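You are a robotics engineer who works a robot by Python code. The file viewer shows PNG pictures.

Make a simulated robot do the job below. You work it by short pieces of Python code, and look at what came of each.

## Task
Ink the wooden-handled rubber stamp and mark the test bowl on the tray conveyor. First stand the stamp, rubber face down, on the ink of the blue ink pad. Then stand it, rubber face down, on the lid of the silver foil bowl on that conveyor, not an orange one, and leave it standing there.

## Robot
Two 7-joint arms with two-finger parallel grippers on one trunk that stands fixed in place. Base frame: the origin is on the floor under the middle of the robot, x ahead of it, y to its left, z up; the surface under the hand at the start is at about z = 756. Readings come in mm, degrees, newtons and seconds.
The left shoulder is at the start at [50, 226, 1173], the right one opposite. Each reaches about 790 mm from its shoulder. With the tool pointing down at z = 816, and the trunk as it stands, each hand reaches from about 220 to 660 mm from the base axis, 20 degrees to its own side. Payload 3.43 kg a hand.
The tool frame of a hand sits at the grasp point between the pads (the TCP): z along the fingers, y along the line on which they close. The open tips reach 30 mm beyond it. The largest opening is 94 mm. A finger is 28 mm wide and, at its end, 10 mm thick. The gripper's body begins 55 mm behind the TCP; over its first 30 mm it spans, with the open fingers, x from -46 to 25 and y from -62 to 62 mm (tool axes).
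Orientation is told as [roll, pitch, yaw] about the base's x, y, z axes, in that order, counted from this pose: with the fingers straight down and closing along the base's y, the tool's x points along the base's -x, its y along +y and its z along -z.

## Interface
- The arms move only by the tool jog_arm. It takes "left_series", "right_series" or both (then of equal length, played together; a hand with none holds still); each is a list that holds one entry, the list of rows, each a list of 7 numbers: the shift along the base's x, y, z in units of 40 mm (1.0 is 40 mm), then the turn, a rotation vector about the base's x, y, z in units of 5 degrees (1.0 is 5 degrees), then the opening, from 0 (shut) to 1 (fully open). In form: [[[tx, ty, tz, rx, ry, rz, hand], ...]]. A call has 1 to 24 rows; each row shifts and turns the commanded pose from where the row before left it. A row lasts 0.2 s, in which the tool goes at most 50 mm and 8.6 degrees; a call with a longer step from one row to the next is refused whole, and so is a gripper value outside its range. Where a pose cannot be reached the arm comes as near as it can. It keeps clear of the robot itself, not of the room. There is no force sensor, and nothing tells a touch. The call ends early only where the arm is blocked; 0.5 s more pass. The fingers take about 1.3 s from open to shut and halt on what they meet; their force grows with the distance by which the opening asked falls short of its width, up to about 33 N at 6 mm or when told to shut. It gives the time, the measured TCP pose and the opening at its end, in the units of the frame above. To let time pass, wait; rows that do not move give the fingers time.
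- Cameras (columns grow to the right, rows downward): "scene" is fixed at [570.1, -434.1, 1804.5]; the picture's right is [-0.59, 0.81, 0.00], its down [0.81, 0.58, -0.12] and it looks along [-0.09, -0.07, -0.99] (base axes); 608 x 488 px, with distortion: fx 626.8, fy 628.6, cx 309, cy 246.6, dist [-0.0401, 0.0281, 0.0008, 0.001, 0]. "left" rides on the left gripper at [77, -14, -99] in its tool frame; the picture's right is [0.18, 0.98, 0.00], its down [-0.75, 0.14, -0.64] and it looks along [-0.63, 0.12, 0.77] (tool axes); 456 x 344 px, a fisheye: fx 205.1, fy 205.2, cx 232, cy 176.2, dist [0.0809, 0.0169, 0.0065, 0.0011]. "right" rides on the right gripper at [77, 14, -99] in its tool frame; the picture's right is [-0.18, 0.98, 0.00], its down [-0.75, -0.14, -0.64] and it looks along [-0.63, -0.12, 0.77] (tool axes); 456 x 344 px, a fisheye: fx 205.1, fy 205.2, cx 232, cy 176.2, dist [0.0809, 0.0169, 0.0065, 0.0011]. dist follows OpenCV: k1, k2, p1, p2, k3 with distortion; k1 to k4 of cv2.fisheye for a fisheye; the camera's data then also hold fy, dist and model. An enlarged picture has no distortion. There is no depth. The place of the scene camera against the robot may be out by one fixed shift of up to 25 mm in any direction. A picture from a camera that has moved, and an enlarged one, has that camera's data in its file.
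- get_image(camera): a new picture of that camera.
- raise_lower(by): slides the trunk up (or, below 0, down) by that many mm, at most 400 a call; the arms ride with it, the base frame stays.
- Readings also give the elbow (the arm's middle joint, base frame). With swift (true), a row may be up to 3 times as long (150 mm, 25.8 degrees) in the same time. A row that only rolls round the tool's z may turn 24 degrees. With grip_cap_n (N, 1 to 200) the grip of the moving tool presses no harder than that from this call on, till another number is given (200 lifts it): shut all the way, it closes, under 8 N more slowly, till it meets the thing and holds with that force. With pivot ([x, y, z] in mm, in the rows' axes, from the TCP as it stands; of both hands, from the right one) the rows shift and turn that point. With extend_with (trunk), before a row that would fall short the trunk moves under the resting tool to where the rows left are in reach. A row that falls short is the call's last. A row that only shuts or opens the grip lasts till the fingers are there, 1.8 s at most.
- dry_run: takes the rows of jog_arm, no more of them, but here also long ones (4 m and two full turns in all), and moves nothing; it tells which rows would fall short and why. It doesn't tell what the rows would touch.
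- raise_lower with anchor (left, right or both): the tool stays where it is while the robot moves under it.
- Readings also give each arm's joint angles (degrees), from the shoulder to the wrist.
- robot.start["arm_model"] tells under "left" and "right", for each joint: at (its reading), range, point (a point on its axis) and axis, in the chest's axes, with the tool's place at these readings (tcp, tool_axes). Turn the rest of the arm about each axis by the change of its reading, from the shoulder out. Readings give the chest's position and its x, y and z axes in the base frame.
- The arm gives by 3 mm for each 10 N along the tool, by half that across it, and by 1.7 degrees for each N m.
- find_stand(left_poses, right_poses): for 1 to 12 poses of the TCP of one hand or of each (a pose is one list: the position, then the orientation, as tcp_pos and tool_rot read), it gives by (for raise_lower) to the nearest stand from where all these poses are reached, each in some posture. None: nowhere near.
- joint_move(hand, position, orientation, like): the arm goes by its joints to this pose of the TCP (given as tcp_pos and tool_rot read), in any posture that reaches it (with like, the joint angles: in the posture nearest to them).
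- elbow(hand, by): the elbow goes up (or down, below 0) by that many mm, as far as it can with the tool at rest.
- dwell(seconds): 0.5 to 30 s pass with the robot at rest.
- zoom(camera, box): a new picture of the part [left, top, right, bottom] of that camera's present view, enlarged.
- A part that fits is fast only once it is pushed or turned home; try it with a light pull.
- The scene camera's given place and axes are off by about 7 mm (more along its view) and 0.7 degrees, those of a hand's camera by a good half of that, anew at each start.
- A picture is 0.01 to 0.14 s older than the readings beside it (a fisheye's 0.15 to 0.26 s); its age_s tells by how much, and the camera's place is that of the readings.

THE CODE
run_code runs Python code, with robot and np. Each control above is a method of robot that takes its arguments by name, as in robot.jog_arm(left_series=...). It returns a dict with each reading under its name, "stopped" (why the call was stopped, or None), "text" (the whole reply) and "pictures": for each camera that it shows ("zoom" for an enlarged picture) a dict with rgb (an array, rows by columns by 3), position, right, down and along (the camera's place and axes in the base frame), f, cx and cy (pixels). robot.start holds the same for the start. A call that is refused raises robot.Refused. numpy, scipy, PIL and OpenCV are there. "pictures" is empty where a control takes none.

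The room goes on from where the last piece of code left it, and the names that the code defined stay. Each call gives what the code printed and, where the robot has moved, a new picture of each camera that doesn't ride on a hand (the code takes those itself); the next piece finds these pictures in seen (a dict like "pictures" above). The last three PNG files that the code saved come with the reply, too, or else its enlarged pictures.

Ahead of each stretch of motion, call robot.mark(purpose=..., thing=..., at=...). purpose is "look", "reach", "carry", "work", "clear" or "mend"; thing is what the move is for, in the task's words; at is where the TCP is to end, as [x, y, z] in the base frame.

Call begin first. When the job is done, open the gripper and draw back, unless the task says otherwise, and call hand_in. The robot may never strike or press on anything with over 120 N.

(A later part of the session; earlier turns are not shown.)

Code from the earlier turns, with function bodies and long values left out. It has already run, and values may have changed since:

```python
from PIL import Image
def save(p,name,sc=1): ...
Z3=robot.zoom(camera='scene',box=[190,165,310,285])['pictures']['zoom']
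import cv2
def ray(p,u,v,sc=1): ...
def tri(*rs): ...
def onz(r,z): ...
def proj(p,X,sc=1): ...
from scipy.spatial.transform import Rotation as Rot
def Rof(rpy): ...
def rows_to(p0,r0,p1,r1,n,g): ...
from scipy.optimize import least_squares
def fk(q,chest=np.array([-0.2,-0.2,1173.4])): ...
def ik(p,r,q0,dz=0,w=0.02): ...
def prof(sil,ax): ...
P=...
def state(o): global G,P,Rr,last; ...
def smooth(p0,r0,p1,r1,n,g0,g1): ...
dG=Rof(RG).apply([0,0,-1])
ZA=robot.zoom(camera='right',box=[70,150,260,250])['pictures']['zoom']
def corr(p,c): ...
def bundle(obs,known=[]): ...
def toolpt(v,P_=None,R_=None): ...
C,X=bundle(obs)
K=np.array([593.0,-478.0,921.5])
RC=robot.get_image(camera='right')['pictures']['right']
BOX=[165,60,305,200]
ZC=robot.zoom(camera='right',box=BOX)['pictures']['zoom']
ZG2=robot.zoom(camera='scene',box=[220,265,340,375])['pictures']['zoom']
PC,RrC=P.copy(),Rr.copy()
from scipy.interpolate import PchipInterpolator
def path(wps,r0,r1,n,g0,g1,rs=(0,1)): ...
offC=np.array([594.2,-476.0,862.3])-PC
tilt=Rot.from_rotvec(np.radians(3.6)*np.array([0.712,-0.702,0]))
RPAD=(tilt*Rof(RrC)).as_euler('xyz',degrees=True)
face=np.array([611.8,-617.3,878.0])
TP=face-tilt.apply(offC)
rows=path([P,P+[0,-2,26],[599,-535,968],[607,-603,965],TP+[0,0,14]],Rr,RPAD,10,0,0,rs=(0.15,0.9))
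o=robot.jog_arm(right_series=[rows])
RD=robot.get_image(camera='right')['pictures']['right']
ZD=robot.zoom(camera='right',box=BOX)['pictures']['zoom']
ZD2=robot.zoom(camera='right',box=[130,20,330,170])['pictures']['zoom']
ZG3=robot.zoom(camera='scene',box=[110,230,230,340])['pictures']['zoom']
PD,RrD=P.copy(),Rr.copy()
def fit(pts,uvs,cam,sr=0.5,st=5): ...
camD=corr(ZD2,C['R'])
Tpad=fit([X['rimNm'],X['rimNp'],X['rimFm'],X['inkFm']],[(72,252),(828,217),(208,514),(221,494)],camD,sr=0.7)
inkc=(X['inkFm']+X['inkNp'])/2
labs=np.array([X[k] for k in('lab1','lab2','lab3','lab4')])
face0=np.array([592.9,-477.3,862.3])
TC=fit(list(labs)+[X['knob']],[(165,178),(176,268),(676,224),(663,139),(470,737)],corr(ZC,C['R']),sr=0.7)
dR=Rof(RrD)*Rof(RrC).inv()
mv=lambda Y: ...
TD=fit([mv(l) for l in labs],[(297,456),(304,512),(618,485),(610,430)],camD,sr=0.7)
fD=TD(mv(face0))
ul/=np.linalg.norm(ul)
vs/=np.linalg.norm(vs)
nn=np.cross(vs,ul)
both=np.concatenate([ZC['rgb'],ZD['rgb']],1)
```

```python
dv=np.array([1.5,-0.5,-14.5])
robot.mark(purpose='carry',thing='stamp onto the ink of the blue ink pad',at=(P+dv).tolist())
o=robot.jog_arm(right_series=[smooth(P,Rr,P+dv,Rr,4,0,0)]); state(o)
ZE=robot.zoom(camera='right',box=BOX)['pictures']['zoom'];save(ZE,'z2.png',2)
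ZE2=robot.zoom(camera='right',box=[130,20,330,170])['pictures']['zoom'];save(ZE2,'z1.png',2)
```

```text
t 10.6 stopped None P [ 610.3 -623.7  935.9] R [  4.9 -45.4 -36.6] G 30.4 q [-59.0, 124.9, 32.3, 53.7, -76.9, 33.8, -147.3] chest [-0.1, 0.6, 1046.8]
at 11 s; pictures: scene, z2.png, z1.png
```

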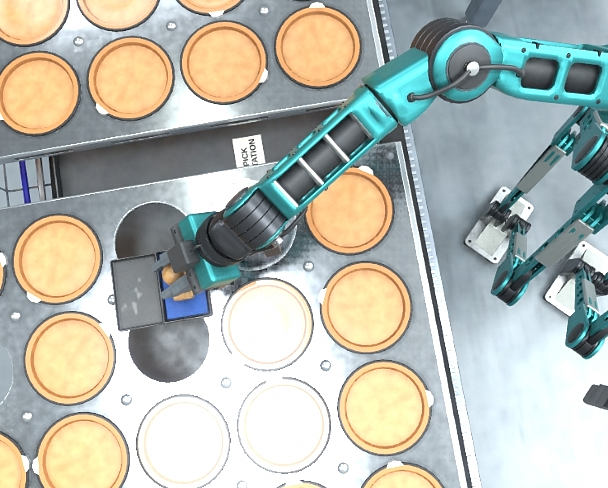

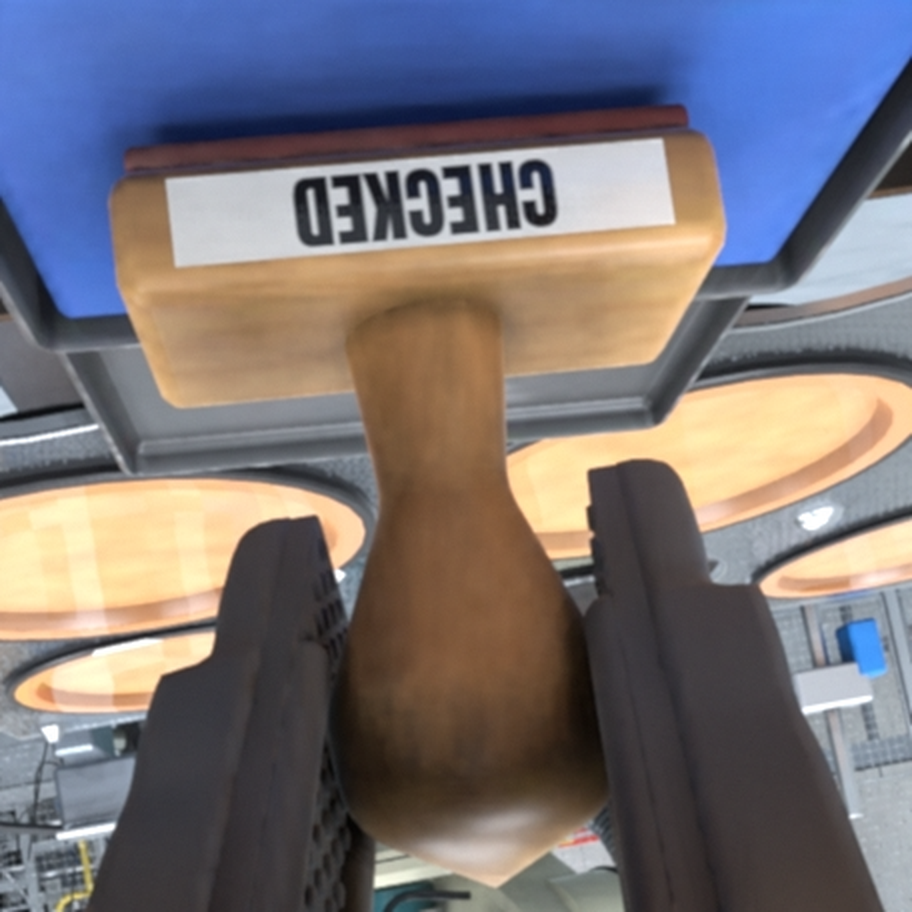

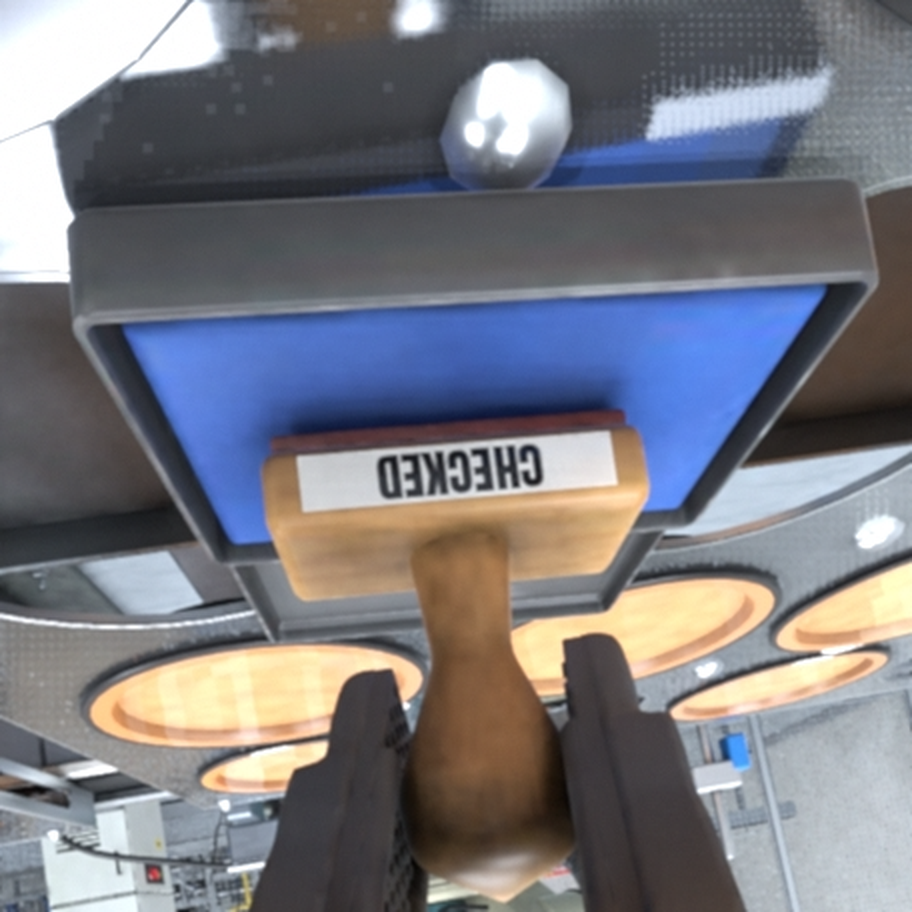

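```python
def shift(A,B,box):
    x0,y0,x1,y1=[int(b/2) for b in box]
    a=cv2.cvtColor(A['rgb'],cv2.COLOR_RGB2GRAY).astype(np.float32);b=cv2.cvtColor(B['rgb'],cv2.COLOR_RGB2GRAY).astype(np.float32)
    a=cv2.resize(a,None,fx=4,fy=4,interpolation=cv2.INTER_CUBIC);b=cv2.resize(b,None,fx=4,fy=4,interpolation=cv2.INTER_CUBIC)
    r=cv2.matchTemplate(b,a[4*y0:4*y1,4*x0:4*x1],cv2.TM_CCOEFF_NORMED);_,m,_,l=cv2.minMaxLoc(r)
    return ((l[0]-4*x0)/2,(l[1]-4*y0)/2,round(m,3))
print('D->E rim corner',shift(ZD2,ZE2,(760,190,850,260)),shift(ZD2,ZE2,(50,220,140,290)))
dv=np.array([0,0,-3.5])
robot.mark(purpose='work',thing='press the stamp on the ink of the blue ink pad',at=(P+dv).tolist())
o=robot.jog_arm(right_series=[smooth(P,Rr,P+dv,Rr,2,0,0)]); state(o)
ZF2=robot.zoom(camera='right',box=[130,20,330,170])['pictures']['zoom'];save(ZF2,'z1.png',2)
print('E->F rim corners',shift(ZE2,ZF2,(800,250,890,320)),shift(ZE2,ZF2,(60,290,150,360)),'label',shift(ZE2,ZF2,(290,440,620,515)),'rivet',shift(ZE2,ZF2,(440,55,575,170)))
```

```text
D->E rim corner (38.0, 64.5, 0.935) (14.5, 71.5, 0.965)
t 11.3 stopped None P [ 609.  -622.7  936.6] R [  4.9 -45.6 -36.6] G 30.4 q [-59.2, 124.9, 32.2, 53.7, -77.0, 33.5, -147.2] chest [-0.5, 0.9, 1046.9]
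E->F rim corners (5.5, 22.0, 0.99) (3.5, 29.0, 0.99) label (0.0, 0.0, 0.993) rivet (4.5, 25.0, 0.994)
at 11 s; pictures: scene, z1.png
```

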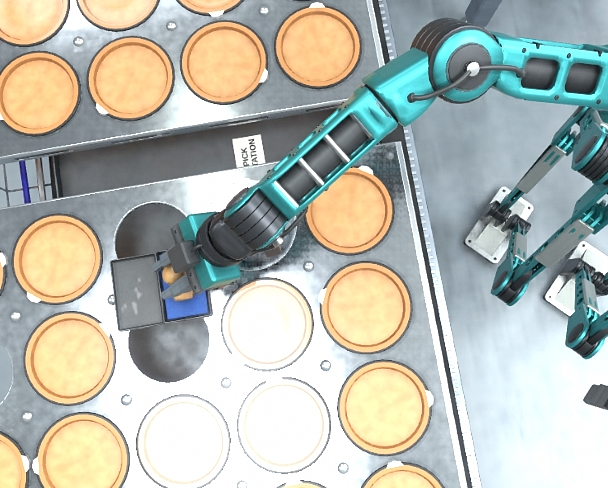

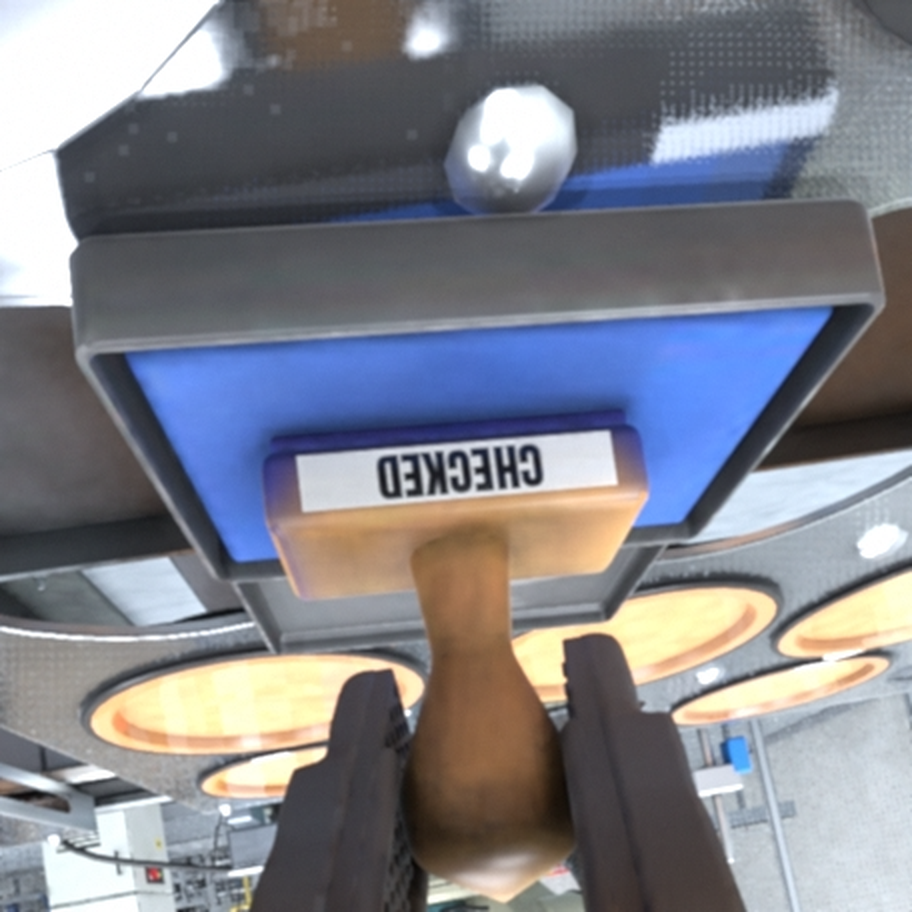

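```python
robot.mark(purpose='work',thing='let the stamp stand on the ink of the blue ink pad',at=P.tolist())
o=robot.jog_arm(right_series=[[[0,0,0,0,0,0,0.48]]+[[0,0,0,0,0,0,0.48]]*4]); state(o)
ZH2=robot.zoom(camera='right',box=[130,20,330,170])['pictures']['zoom'];save(ZH2,'z1.png',2)
print('F->H rim corners',shift(ZF2,ZH2,(805,270,895,340)),shift(ZF2,ZH2,(60,320,150,390)),'label',shift(ZF2,ZH2,(290,440,620,515)),'rivet',shift(ZF2,ZH2,(445,80,580,195)))
ZG4=robot.zoom(camera='scene',box=[110,230,230,340])['pictures']['zoom'];save(ZG4,'z3.png',2)
for q in ([-57.1, 124.6, 32.5, 54.0, -77.1, 35.6, -148.1],[-59.0, 124.9, 32.3, 53.7, -76.9, 33.8, -147.3],[-59.2, 124.9, 32.2, 53.7, -77.0, 33.5, -147.2],o['right_joint angles'],[-47.0, 131.4, 23.0, 85.8, -108.3, 41.4, -100.9]):
    print(fk(q,np.array([-0.2,0.7,1046.8]))[0].round(1))
```

```text
t 12.9 stopped None P [ 609.8 -622.6  932.4] R [  4.9 -45.6 -36.6] G 45.2 q [-59.3, 124.8, 32.0, 54.0, -77.2, 33.1, -146.8] chest [-0.2, 0.7, 1046.8]
F->H rim corners (4.0, 21.5, 0.991) (2.5, 20.0, 0.991) label (2.5, 18.0, 0.993) rivet (3.5, 21.5, 0.991)
[ 606.9 -622.9  951. ]
[ 609.  -622.5  937.6]
[ 609.  -623.   935.8]
[ 608.6 -622.7  933.3]
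[ 592.2 -477.4  921.3]
at 13 s; pictures: scene, z1.png, z3.png
```

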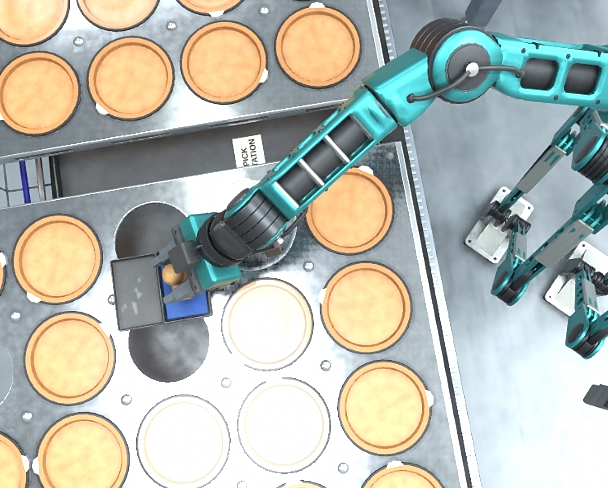

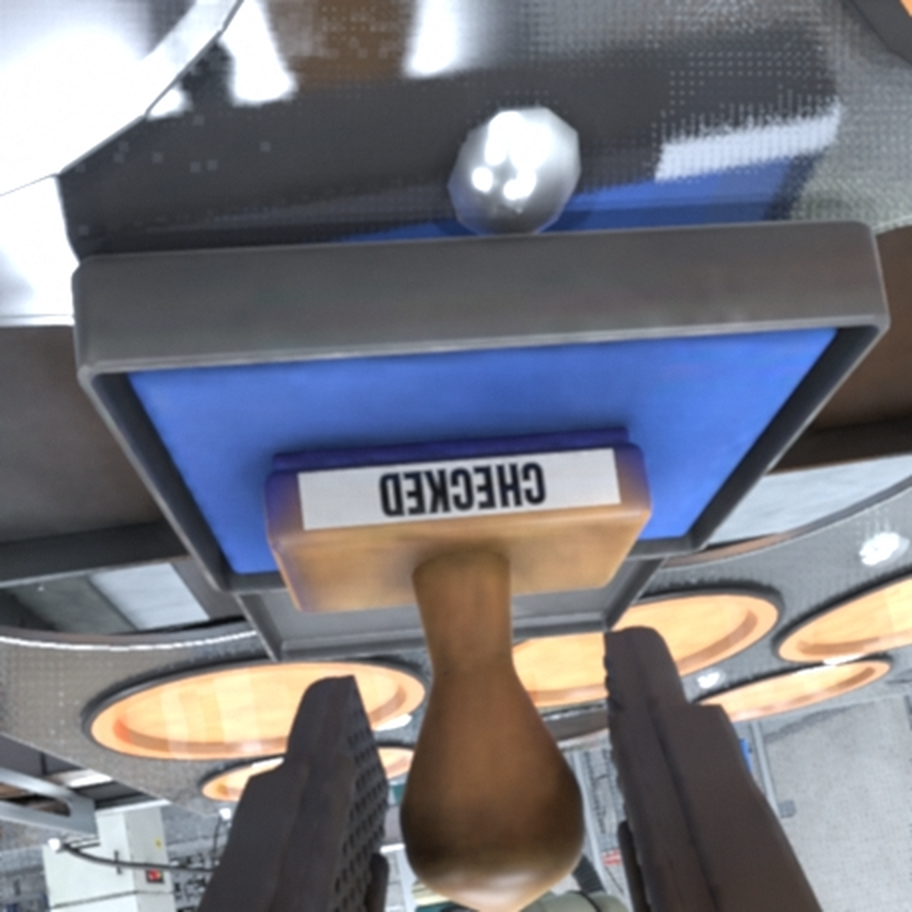

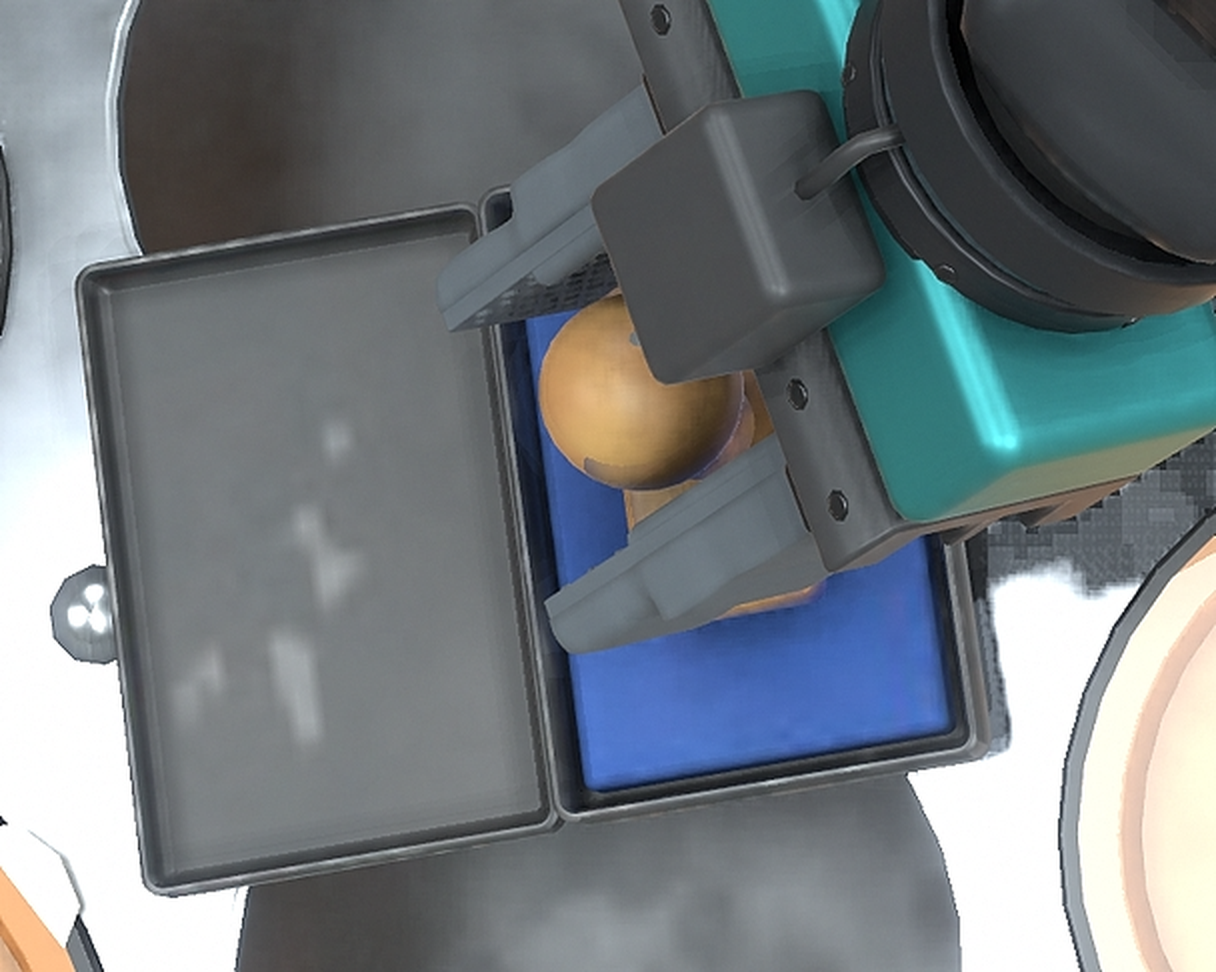

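```python
g=cv2.cvtColor(Z3['rgb'],cv2.COLOR_RGB2GRAY).astype(np.float32)
from scipy.ndimage import map_coordinates,gaussian_filter
pts=[]
for a in np.radians(np.arange(0,360,3)):
    rr=np.arange(174,194,0.25);xs=308+rr*np.cos(a);ys=243+rr*np.sin(a)
    pr=map_coordinates(g,[ys,xs],order=1);i=pr.argmin()
    if pr[i]<170 and 2<i<len(rr)-3 and not(245<np.degrees(a)<275): pts.append((xs[i],ys[i]))
cS=corr(Z3,C['S'])
def onz2(r,z):
    o,d=r; return (o+d*(z-o[2])/d[2])
W=np.array([onz2(ray(cS,u,v),862)[:2] for u,v in pts])
s=least_squares(lambda x:np.linalg.norm(W-x[:2],axis=1)-x[2],[485,-586,68],loss='soft_l1',f_scale=.2);print(len(pts),s.x,np.std(s.fun))
for z in (862,866,870,874,878): print(z,np.round(proj(cS,[s.x[0],s.x[1],z]),1))
c=gaussian_filter(g,0.7)[223:263,288:328];c=(c-c.min())/(c.max()-c.min())*255
Image.fromarray(c.astype(np.uint8)).resize((800,800),Image.BICUBIC).save('z1.png')
Image.fromarray(RC['rgb'][50:160,0:130]).resize((1040,880),Image.LANCZOS).save('z2.png')
save(ZA,'z3.png',2)
```

```text
110 [ 484.96086514 -586.37554442   69.96123486] 0.13648794509260123
862 [308.  241.7]
866 [307.2 240.1]
870 [306.3 238.4]
874 [305.3 236.7]
878 [304.4 235. ]
at 13 s; pictures: z1.png, z2.png, z3.png
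```

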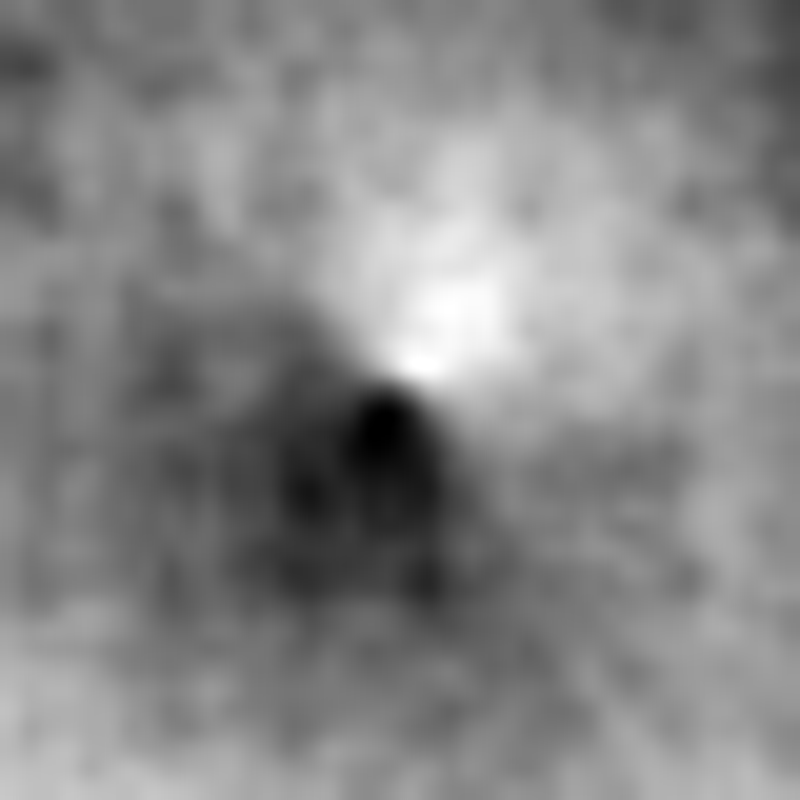

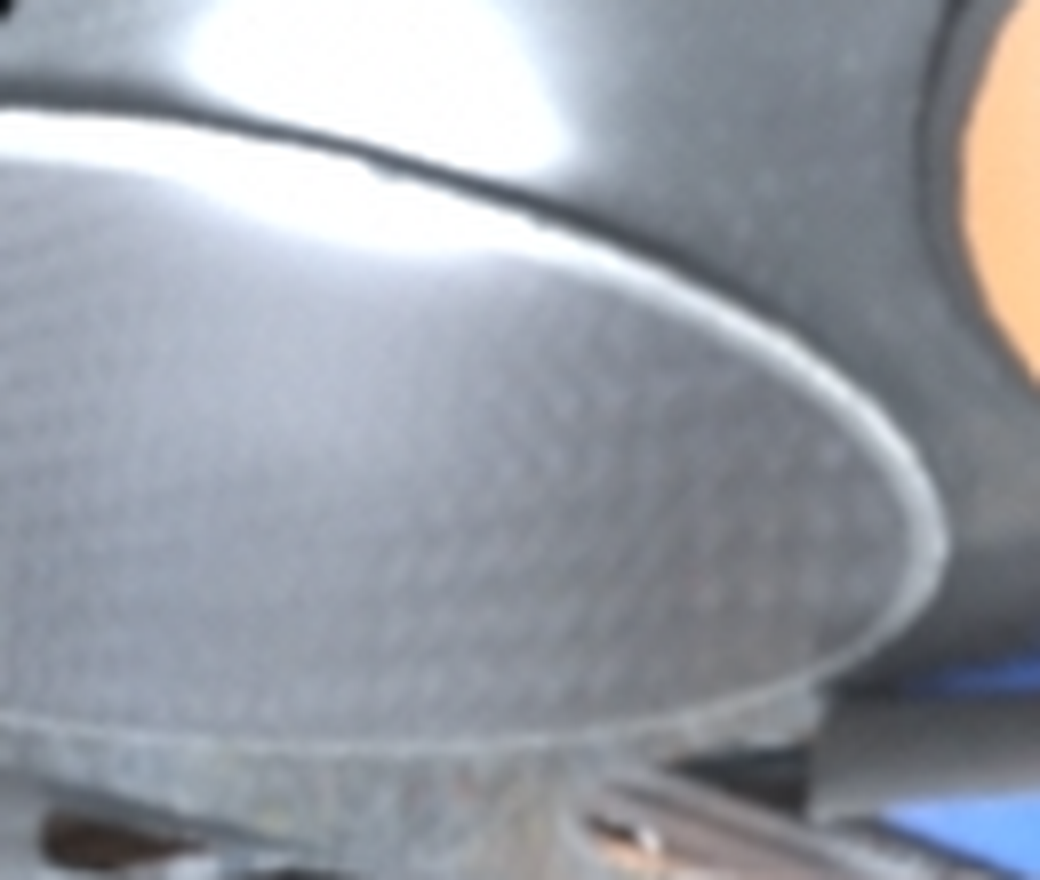

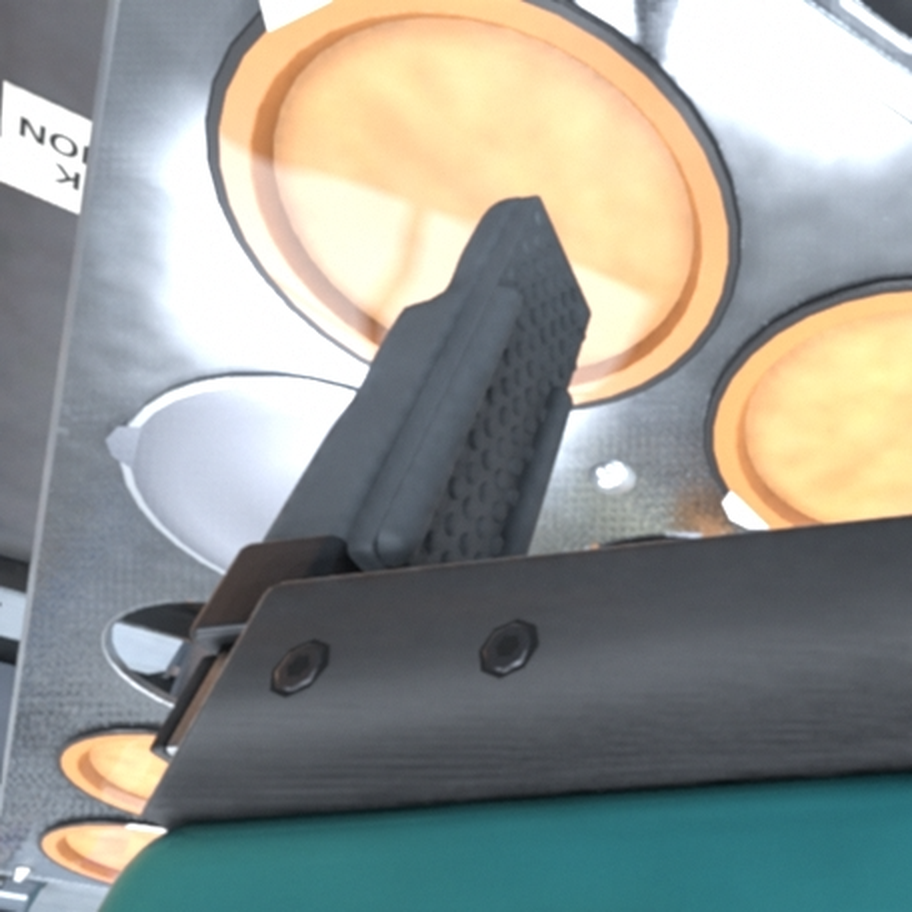

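```python
Pn=np.array([609.2,-622.7,933.0])
off2=offC+np.array([0,0,3.0])
TS=np.array([485.0,-586.4,864.0])-off2; print(TS)
robot.mark(purpose='reach',thing='wooden-handled rubber stamp',at=Pn.tolist())
o=robot.jog_arm(right_series=[[[0,0,0,0,0,0,0.0]]]); state(o)
ZI2=robot.zoom(camera='right',box=[130,20,330,170])['pictures']['zoom']
print('label shift at regrip',shift(ZH2,ZI2,(292,455,625,532)))
assert 27<G<33
rows=path([Pn,Pn+[-2,0,22],[570,-613,962],[505,-594,952],TS+[0,0,12]],RPAD,RrC,10,0,0,rs=(0.12,0.85))
dr=robot.dry_run(right_series=[rows+[[0,0,-0.4,0,0,0,0]]])['text'];print(dr)
assert 'every row' in dr
robot.mark(purpose='carry',thing='stamp onto the lid of the silver foil bowl',at=TS.tolist())
o=robot.jog_arm(right_series=[rows]); state(o)
print(fk(o['right_joint angles'],np.array([-0.2,0.7,1046.8]))[0].round(1))
RJ=robot.get_image(camera='right')['pictures']['right'];save(RJ,'r.png',2)
ZJ2=robot.zoom(camera='right',box=[130,20,330,170])['pictures']['zoom'];save(ZJ2,'z1.png',2)
print('label shift in carry',shift(ZI2,ZJ2,(292,455,625,532)))
ZG5=robot.zoom(camera='scene',box=[190,165,310,285])['pictures']['zoom'];save(ZG5,'z3.png',2)
PJ,RrJ=P.copy(),Rr.copy()
```

```text
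[ 484.1 -588.4  920.5]
t 14.1 stopped None P [ 609.8 -622.6  932.5] R [  4.9 -45.6 -36.6] G 30.3 q [-59.3, 124.8, 32.0, 54.0, -77.2, 33.1, -146.8] chest [-0.2, 0.7, 1046.8]
label shift at regrip (0.5, -0.5, 0.996)
every row is in reach
t 16.6 stopped None P [ 485.7 -590.3  932.3] R [  0.1 -45.  -33.2] G 30.3 q [-13.7, 95.9, 12.1, 94.8, -117.3, 54.8, -129.7] chest [-0.1, 0.8, 1046.5]
[ 484.3 -588.5  933.1]
label shift in carry (0.0, -0.5, 0.987)
at 17 s; pictures: scene, r.png, z1.png, z3.png
```

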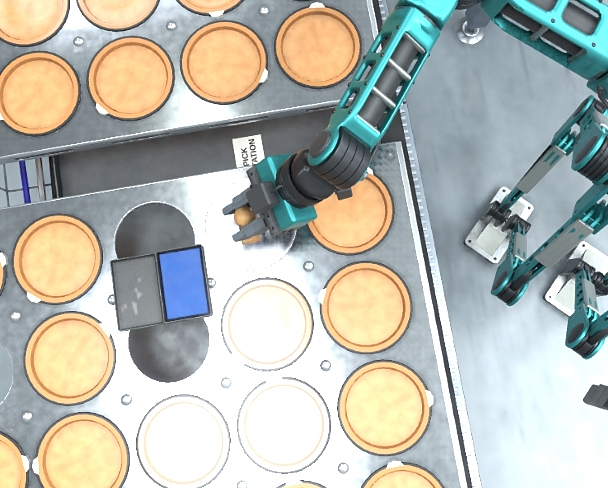

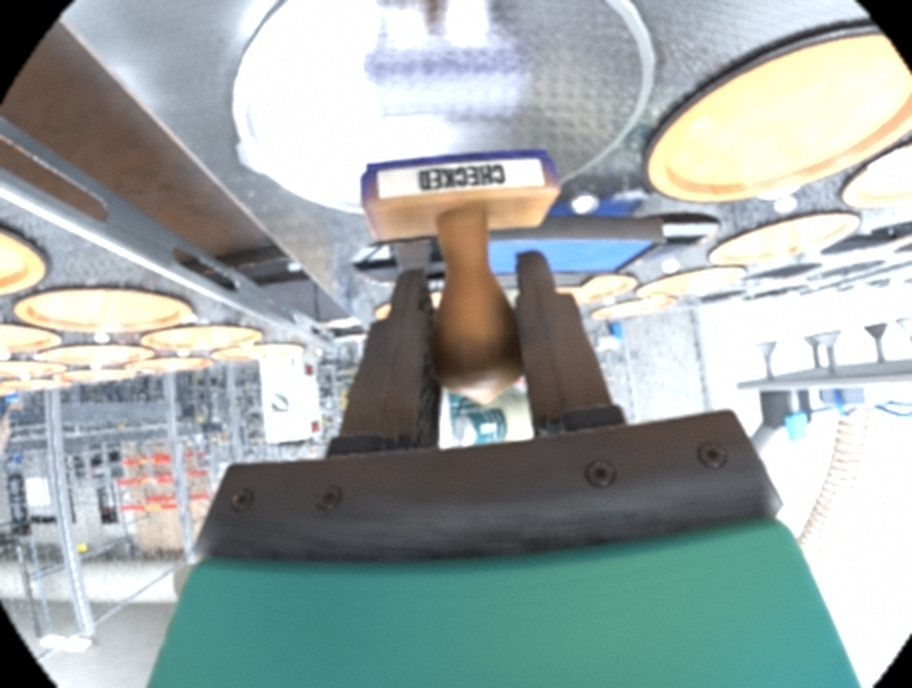

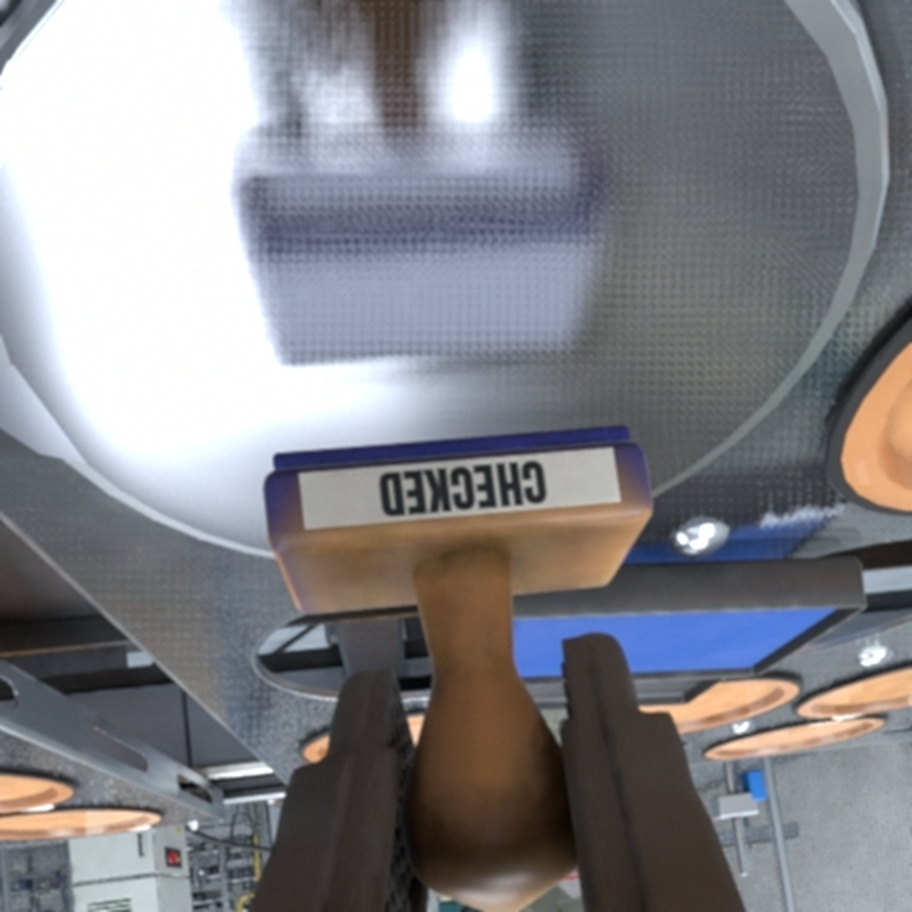

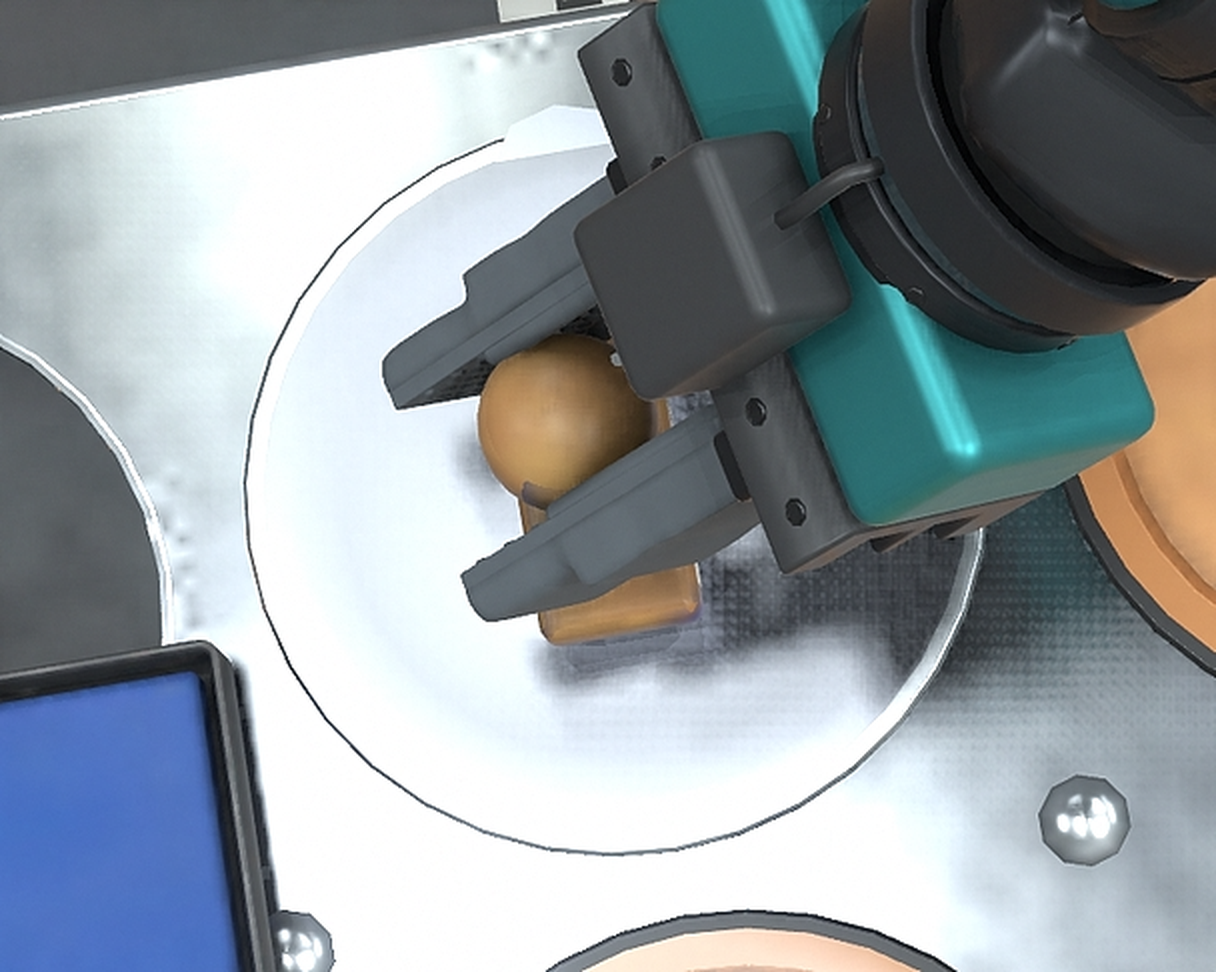

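```python
cJ=corr(ZJ2,C['R'])
TJ=fit(labs-face0+np.array([485,-586.4,876.5]),[(299,473),(306,530),(621,503),(613,447)],cJ,sr=0.5)
fJ=TJ(np.array([485,-586.4,876.5]));print('face',fJ.round(1))
lab0=TJ(labs-face0+np.array([485,-586.4,876.5]))
ua=(lab0[3]-lab0[0]);ua/=np.linalg.norm(ua);va=np.cross(ua,[0,0,1.])
def onplane(r,p0,n):
    o,d=r;return o+d*((p0-o)@n)/(d@n)
pf=lab0[0]+va*1.5
for a,b in (((274,456),(262,258)),((628,427),(598,240))):
    A=onplane(ray(cJ,*a,2),pf,va);B=onplane(ray(cJ,*b,2),pf,va);print(A.round(1),B.round(1),'gap',round((A[2]-B[2])/2,1))
pb=pf+va*27
for b in ((283,364),(572,350)): print(onplane(ray(cJ,*b,2),pb,va).round(1))
```

```text
fit [ 2.02 -0.35 -0.38 -0.03  0.12  0.05] res [0.11 0.15 0.19 0.24]
face [ 487.  -586.7  876.1]
[ 457.9 -597.9  878.1] [ 459.  -596.9  844.6] gap 16.7
[ 496.7 -557.2  878.5] [ 496.5 -557.3  845.8] gap 16.4
[ 477.4 -616.6  842. ]
[ 516.9 -575.1  844.1]
at 17 s; pictures: none, as the robot has not moved
```

```python
dv=np.array([0,0,-16.5])
robot.mark(purpose='carry',thing='stamp onto the lid of the silver foil bowl',at=[484.3,-588.5,916.5])
o=robot.jog_arm(right_series=[smooth(P,Rr,P+dv,Rr,5,0,0)]); state(o)
print(fk(o['right_joint angles'],np.array([-0.2,0.7,1046.8]))[0].round(1))
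ZK2=robot.zoom(camera='right',box=[130,20,330,170])['pictures']['zoom'];save(ZK2,'z1.png',2)
ZK=robot.zoom(camera='right',box=[175,45,285,125])['pictures']['zoom'];save(ZK,'z2.png',2)
print('label shift',shift(ZJ2,ZK2,(292,455,625,532)),'rivet',shift(ZJ2,ZK2,(665,515,735,560)))
```

```text
t 18.0 stopped None P [ 483.1 -588.6  918.8] R [ -0.1 -45.3 -32.9] G 30.3 q [-15.0, 95.4, 11.2, 95.2, -119.5, 53.0, -127.8] chest [-0.4, 0.8, 1046.6]
[ 484.1 -588.6  919.2]
label shift (0.0, 0.0, 0.987) rivet (10.0, 54.0, 0.99)
at 18 s; pictures: scene, z1.png, z2.png
```

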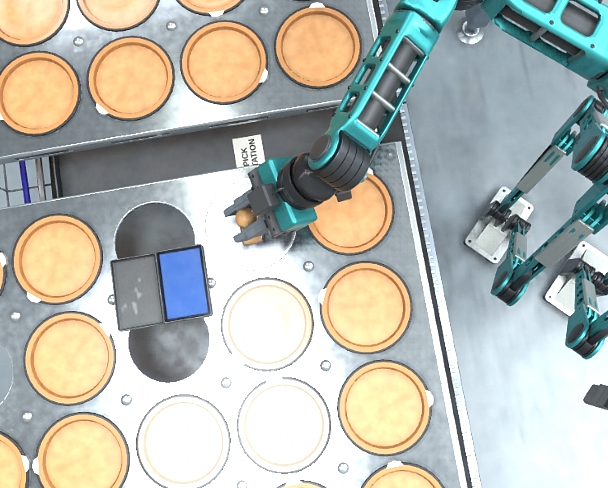

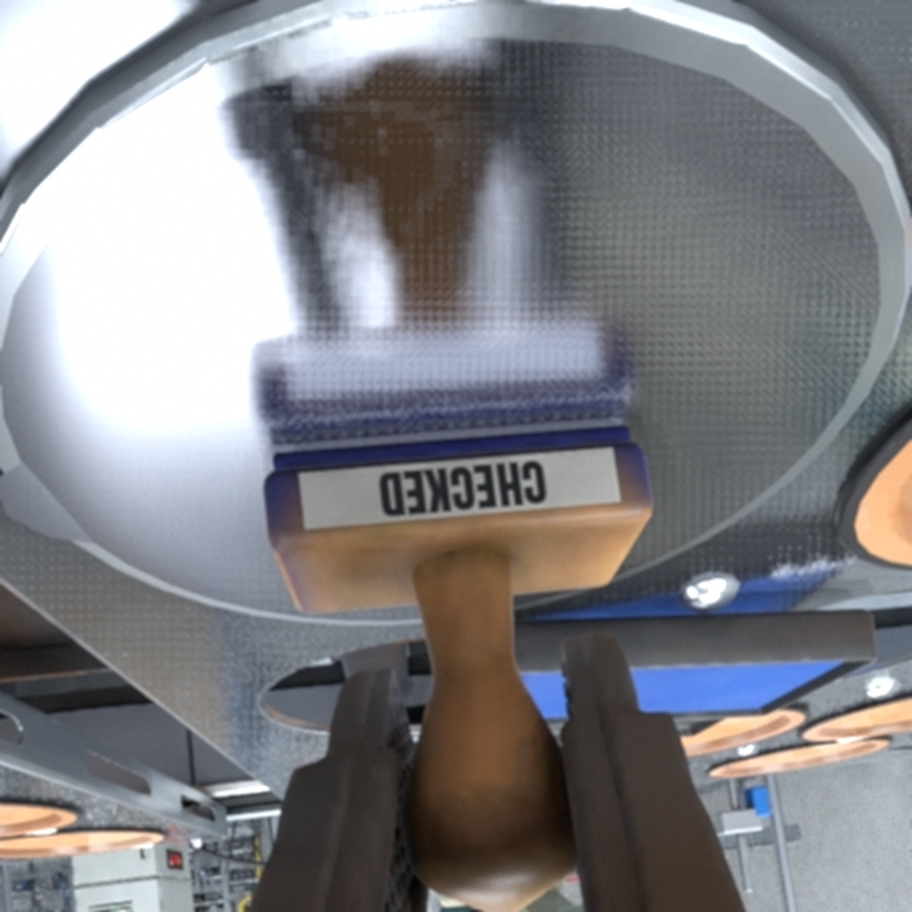

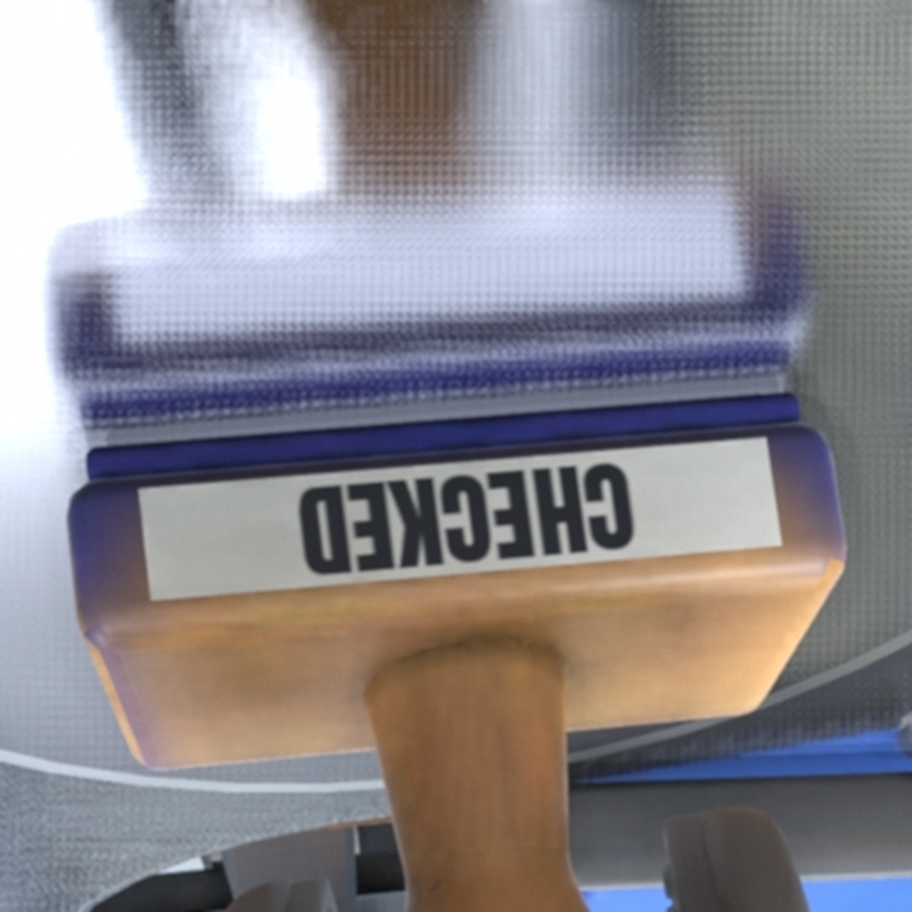

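```python
Pk=np.array([484.2,-588.5,916.5]);END=Pk-115*dG
rows=[[0,0,0,0,0,0,0.62]]+smooth(Pk,RrC,END,RrC,6,0.62,1.0)
dr=robot.dry_run(right_series=[rows])['text'];print(dr)
assert 'every row' in dr
robot.mark(purpose='clear',thing='stamp standing on the silver foil bowl',at=END.tolist())
o=robot.jog_arm(right_series=[rows]); state(o)
RM=robot.get_image(camera='right')['pictures']['right'];save(RM,'r.png',2)
u,v=proj(RM,[485,-586,885])
ZM=robot.zoom(camera='right',box=[u-75,max(0,v-65),u+75,v+65])['pictures']['zoom'];save(ZM,'z1.png',2)
ZG6=robot.zoom(camera='scene',box=[100,165,320,385])['pictures']['zoom'];save(ZG6,'z3.png',2)
```

```text
every row is in reach
t 20.2 stopped None P [ 415.  -544.3  997.6] R [  0.4 -45.1 -33.3] G 94.0 q [-6.8, 74.7, 36.2, 113.1, -126.0, 89.2, -140.1] chest [-0.3, 0.7, 1046.5]
at 20 s; pictures: scene, r.png, z1.png, z3.png
```

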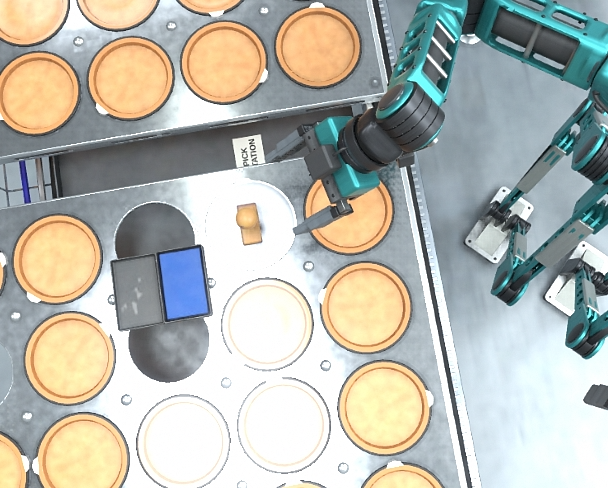

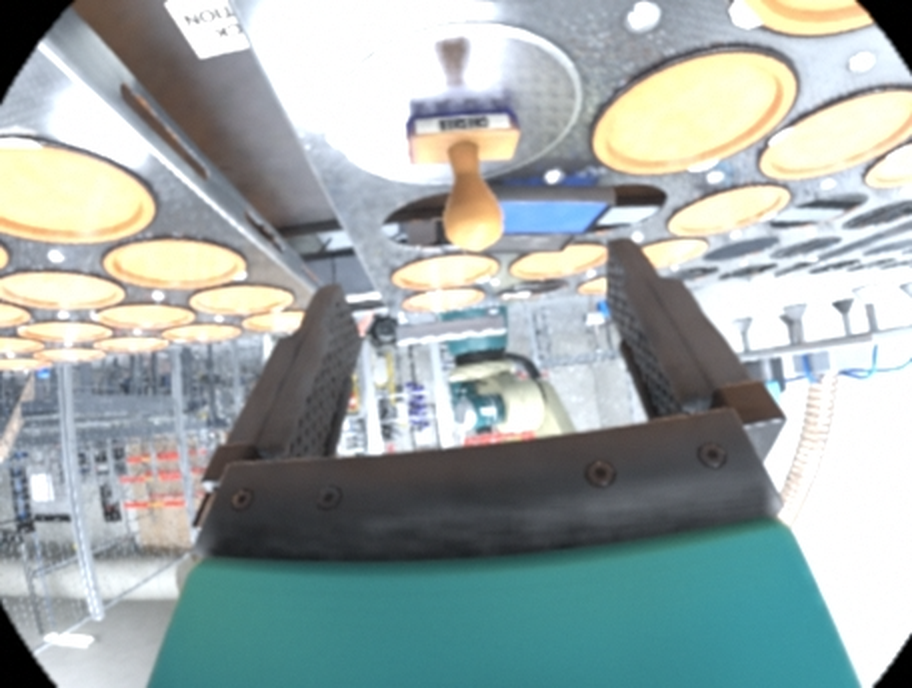

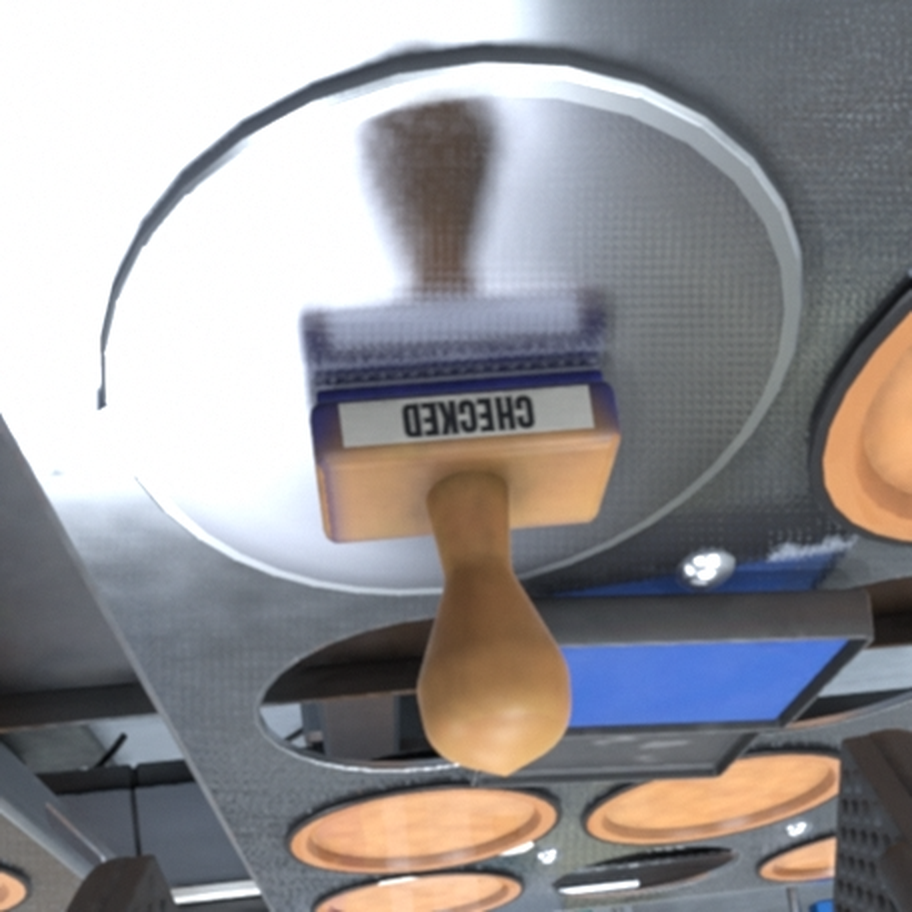

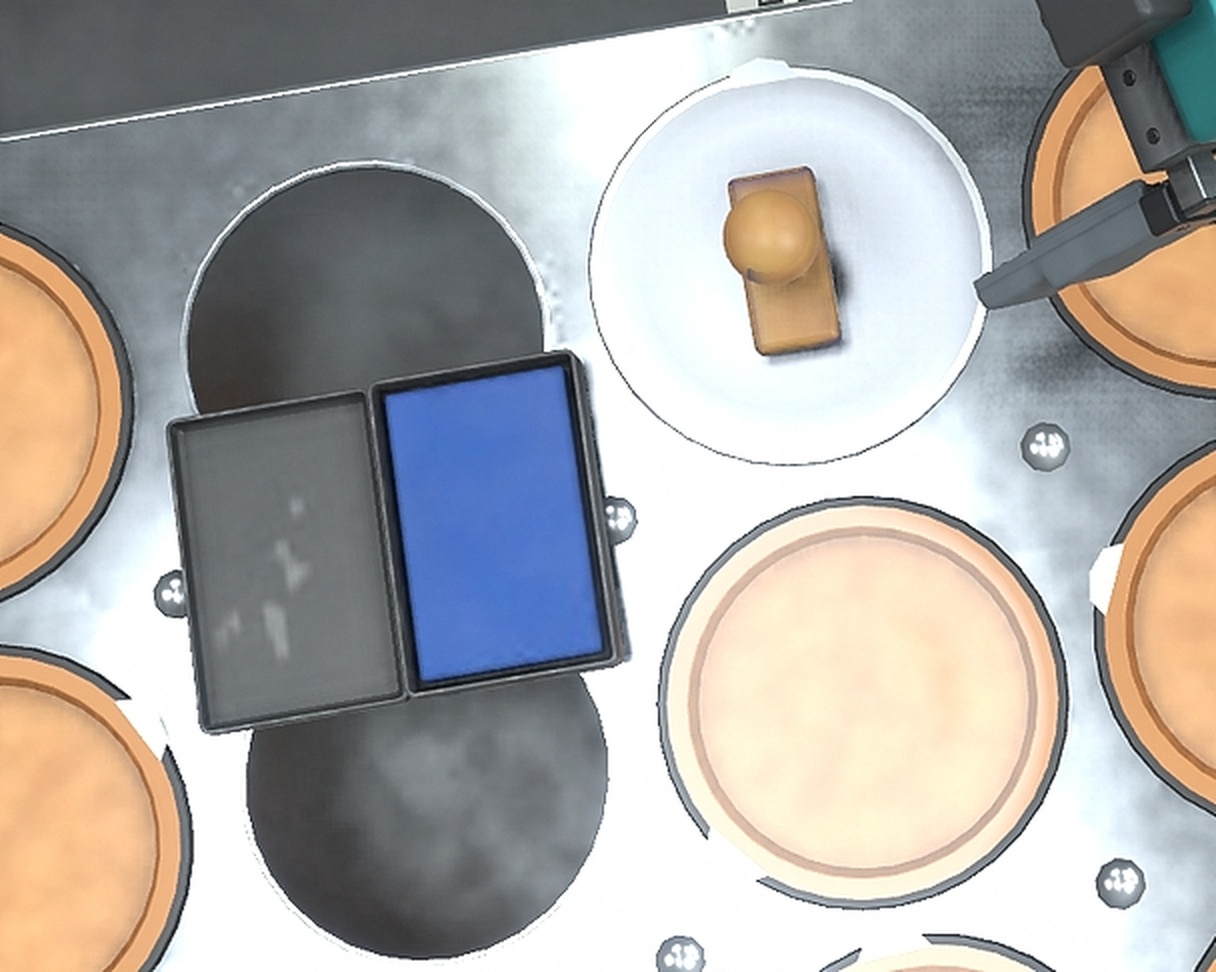

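Request:
hand_in()

```text
Handed in.
```

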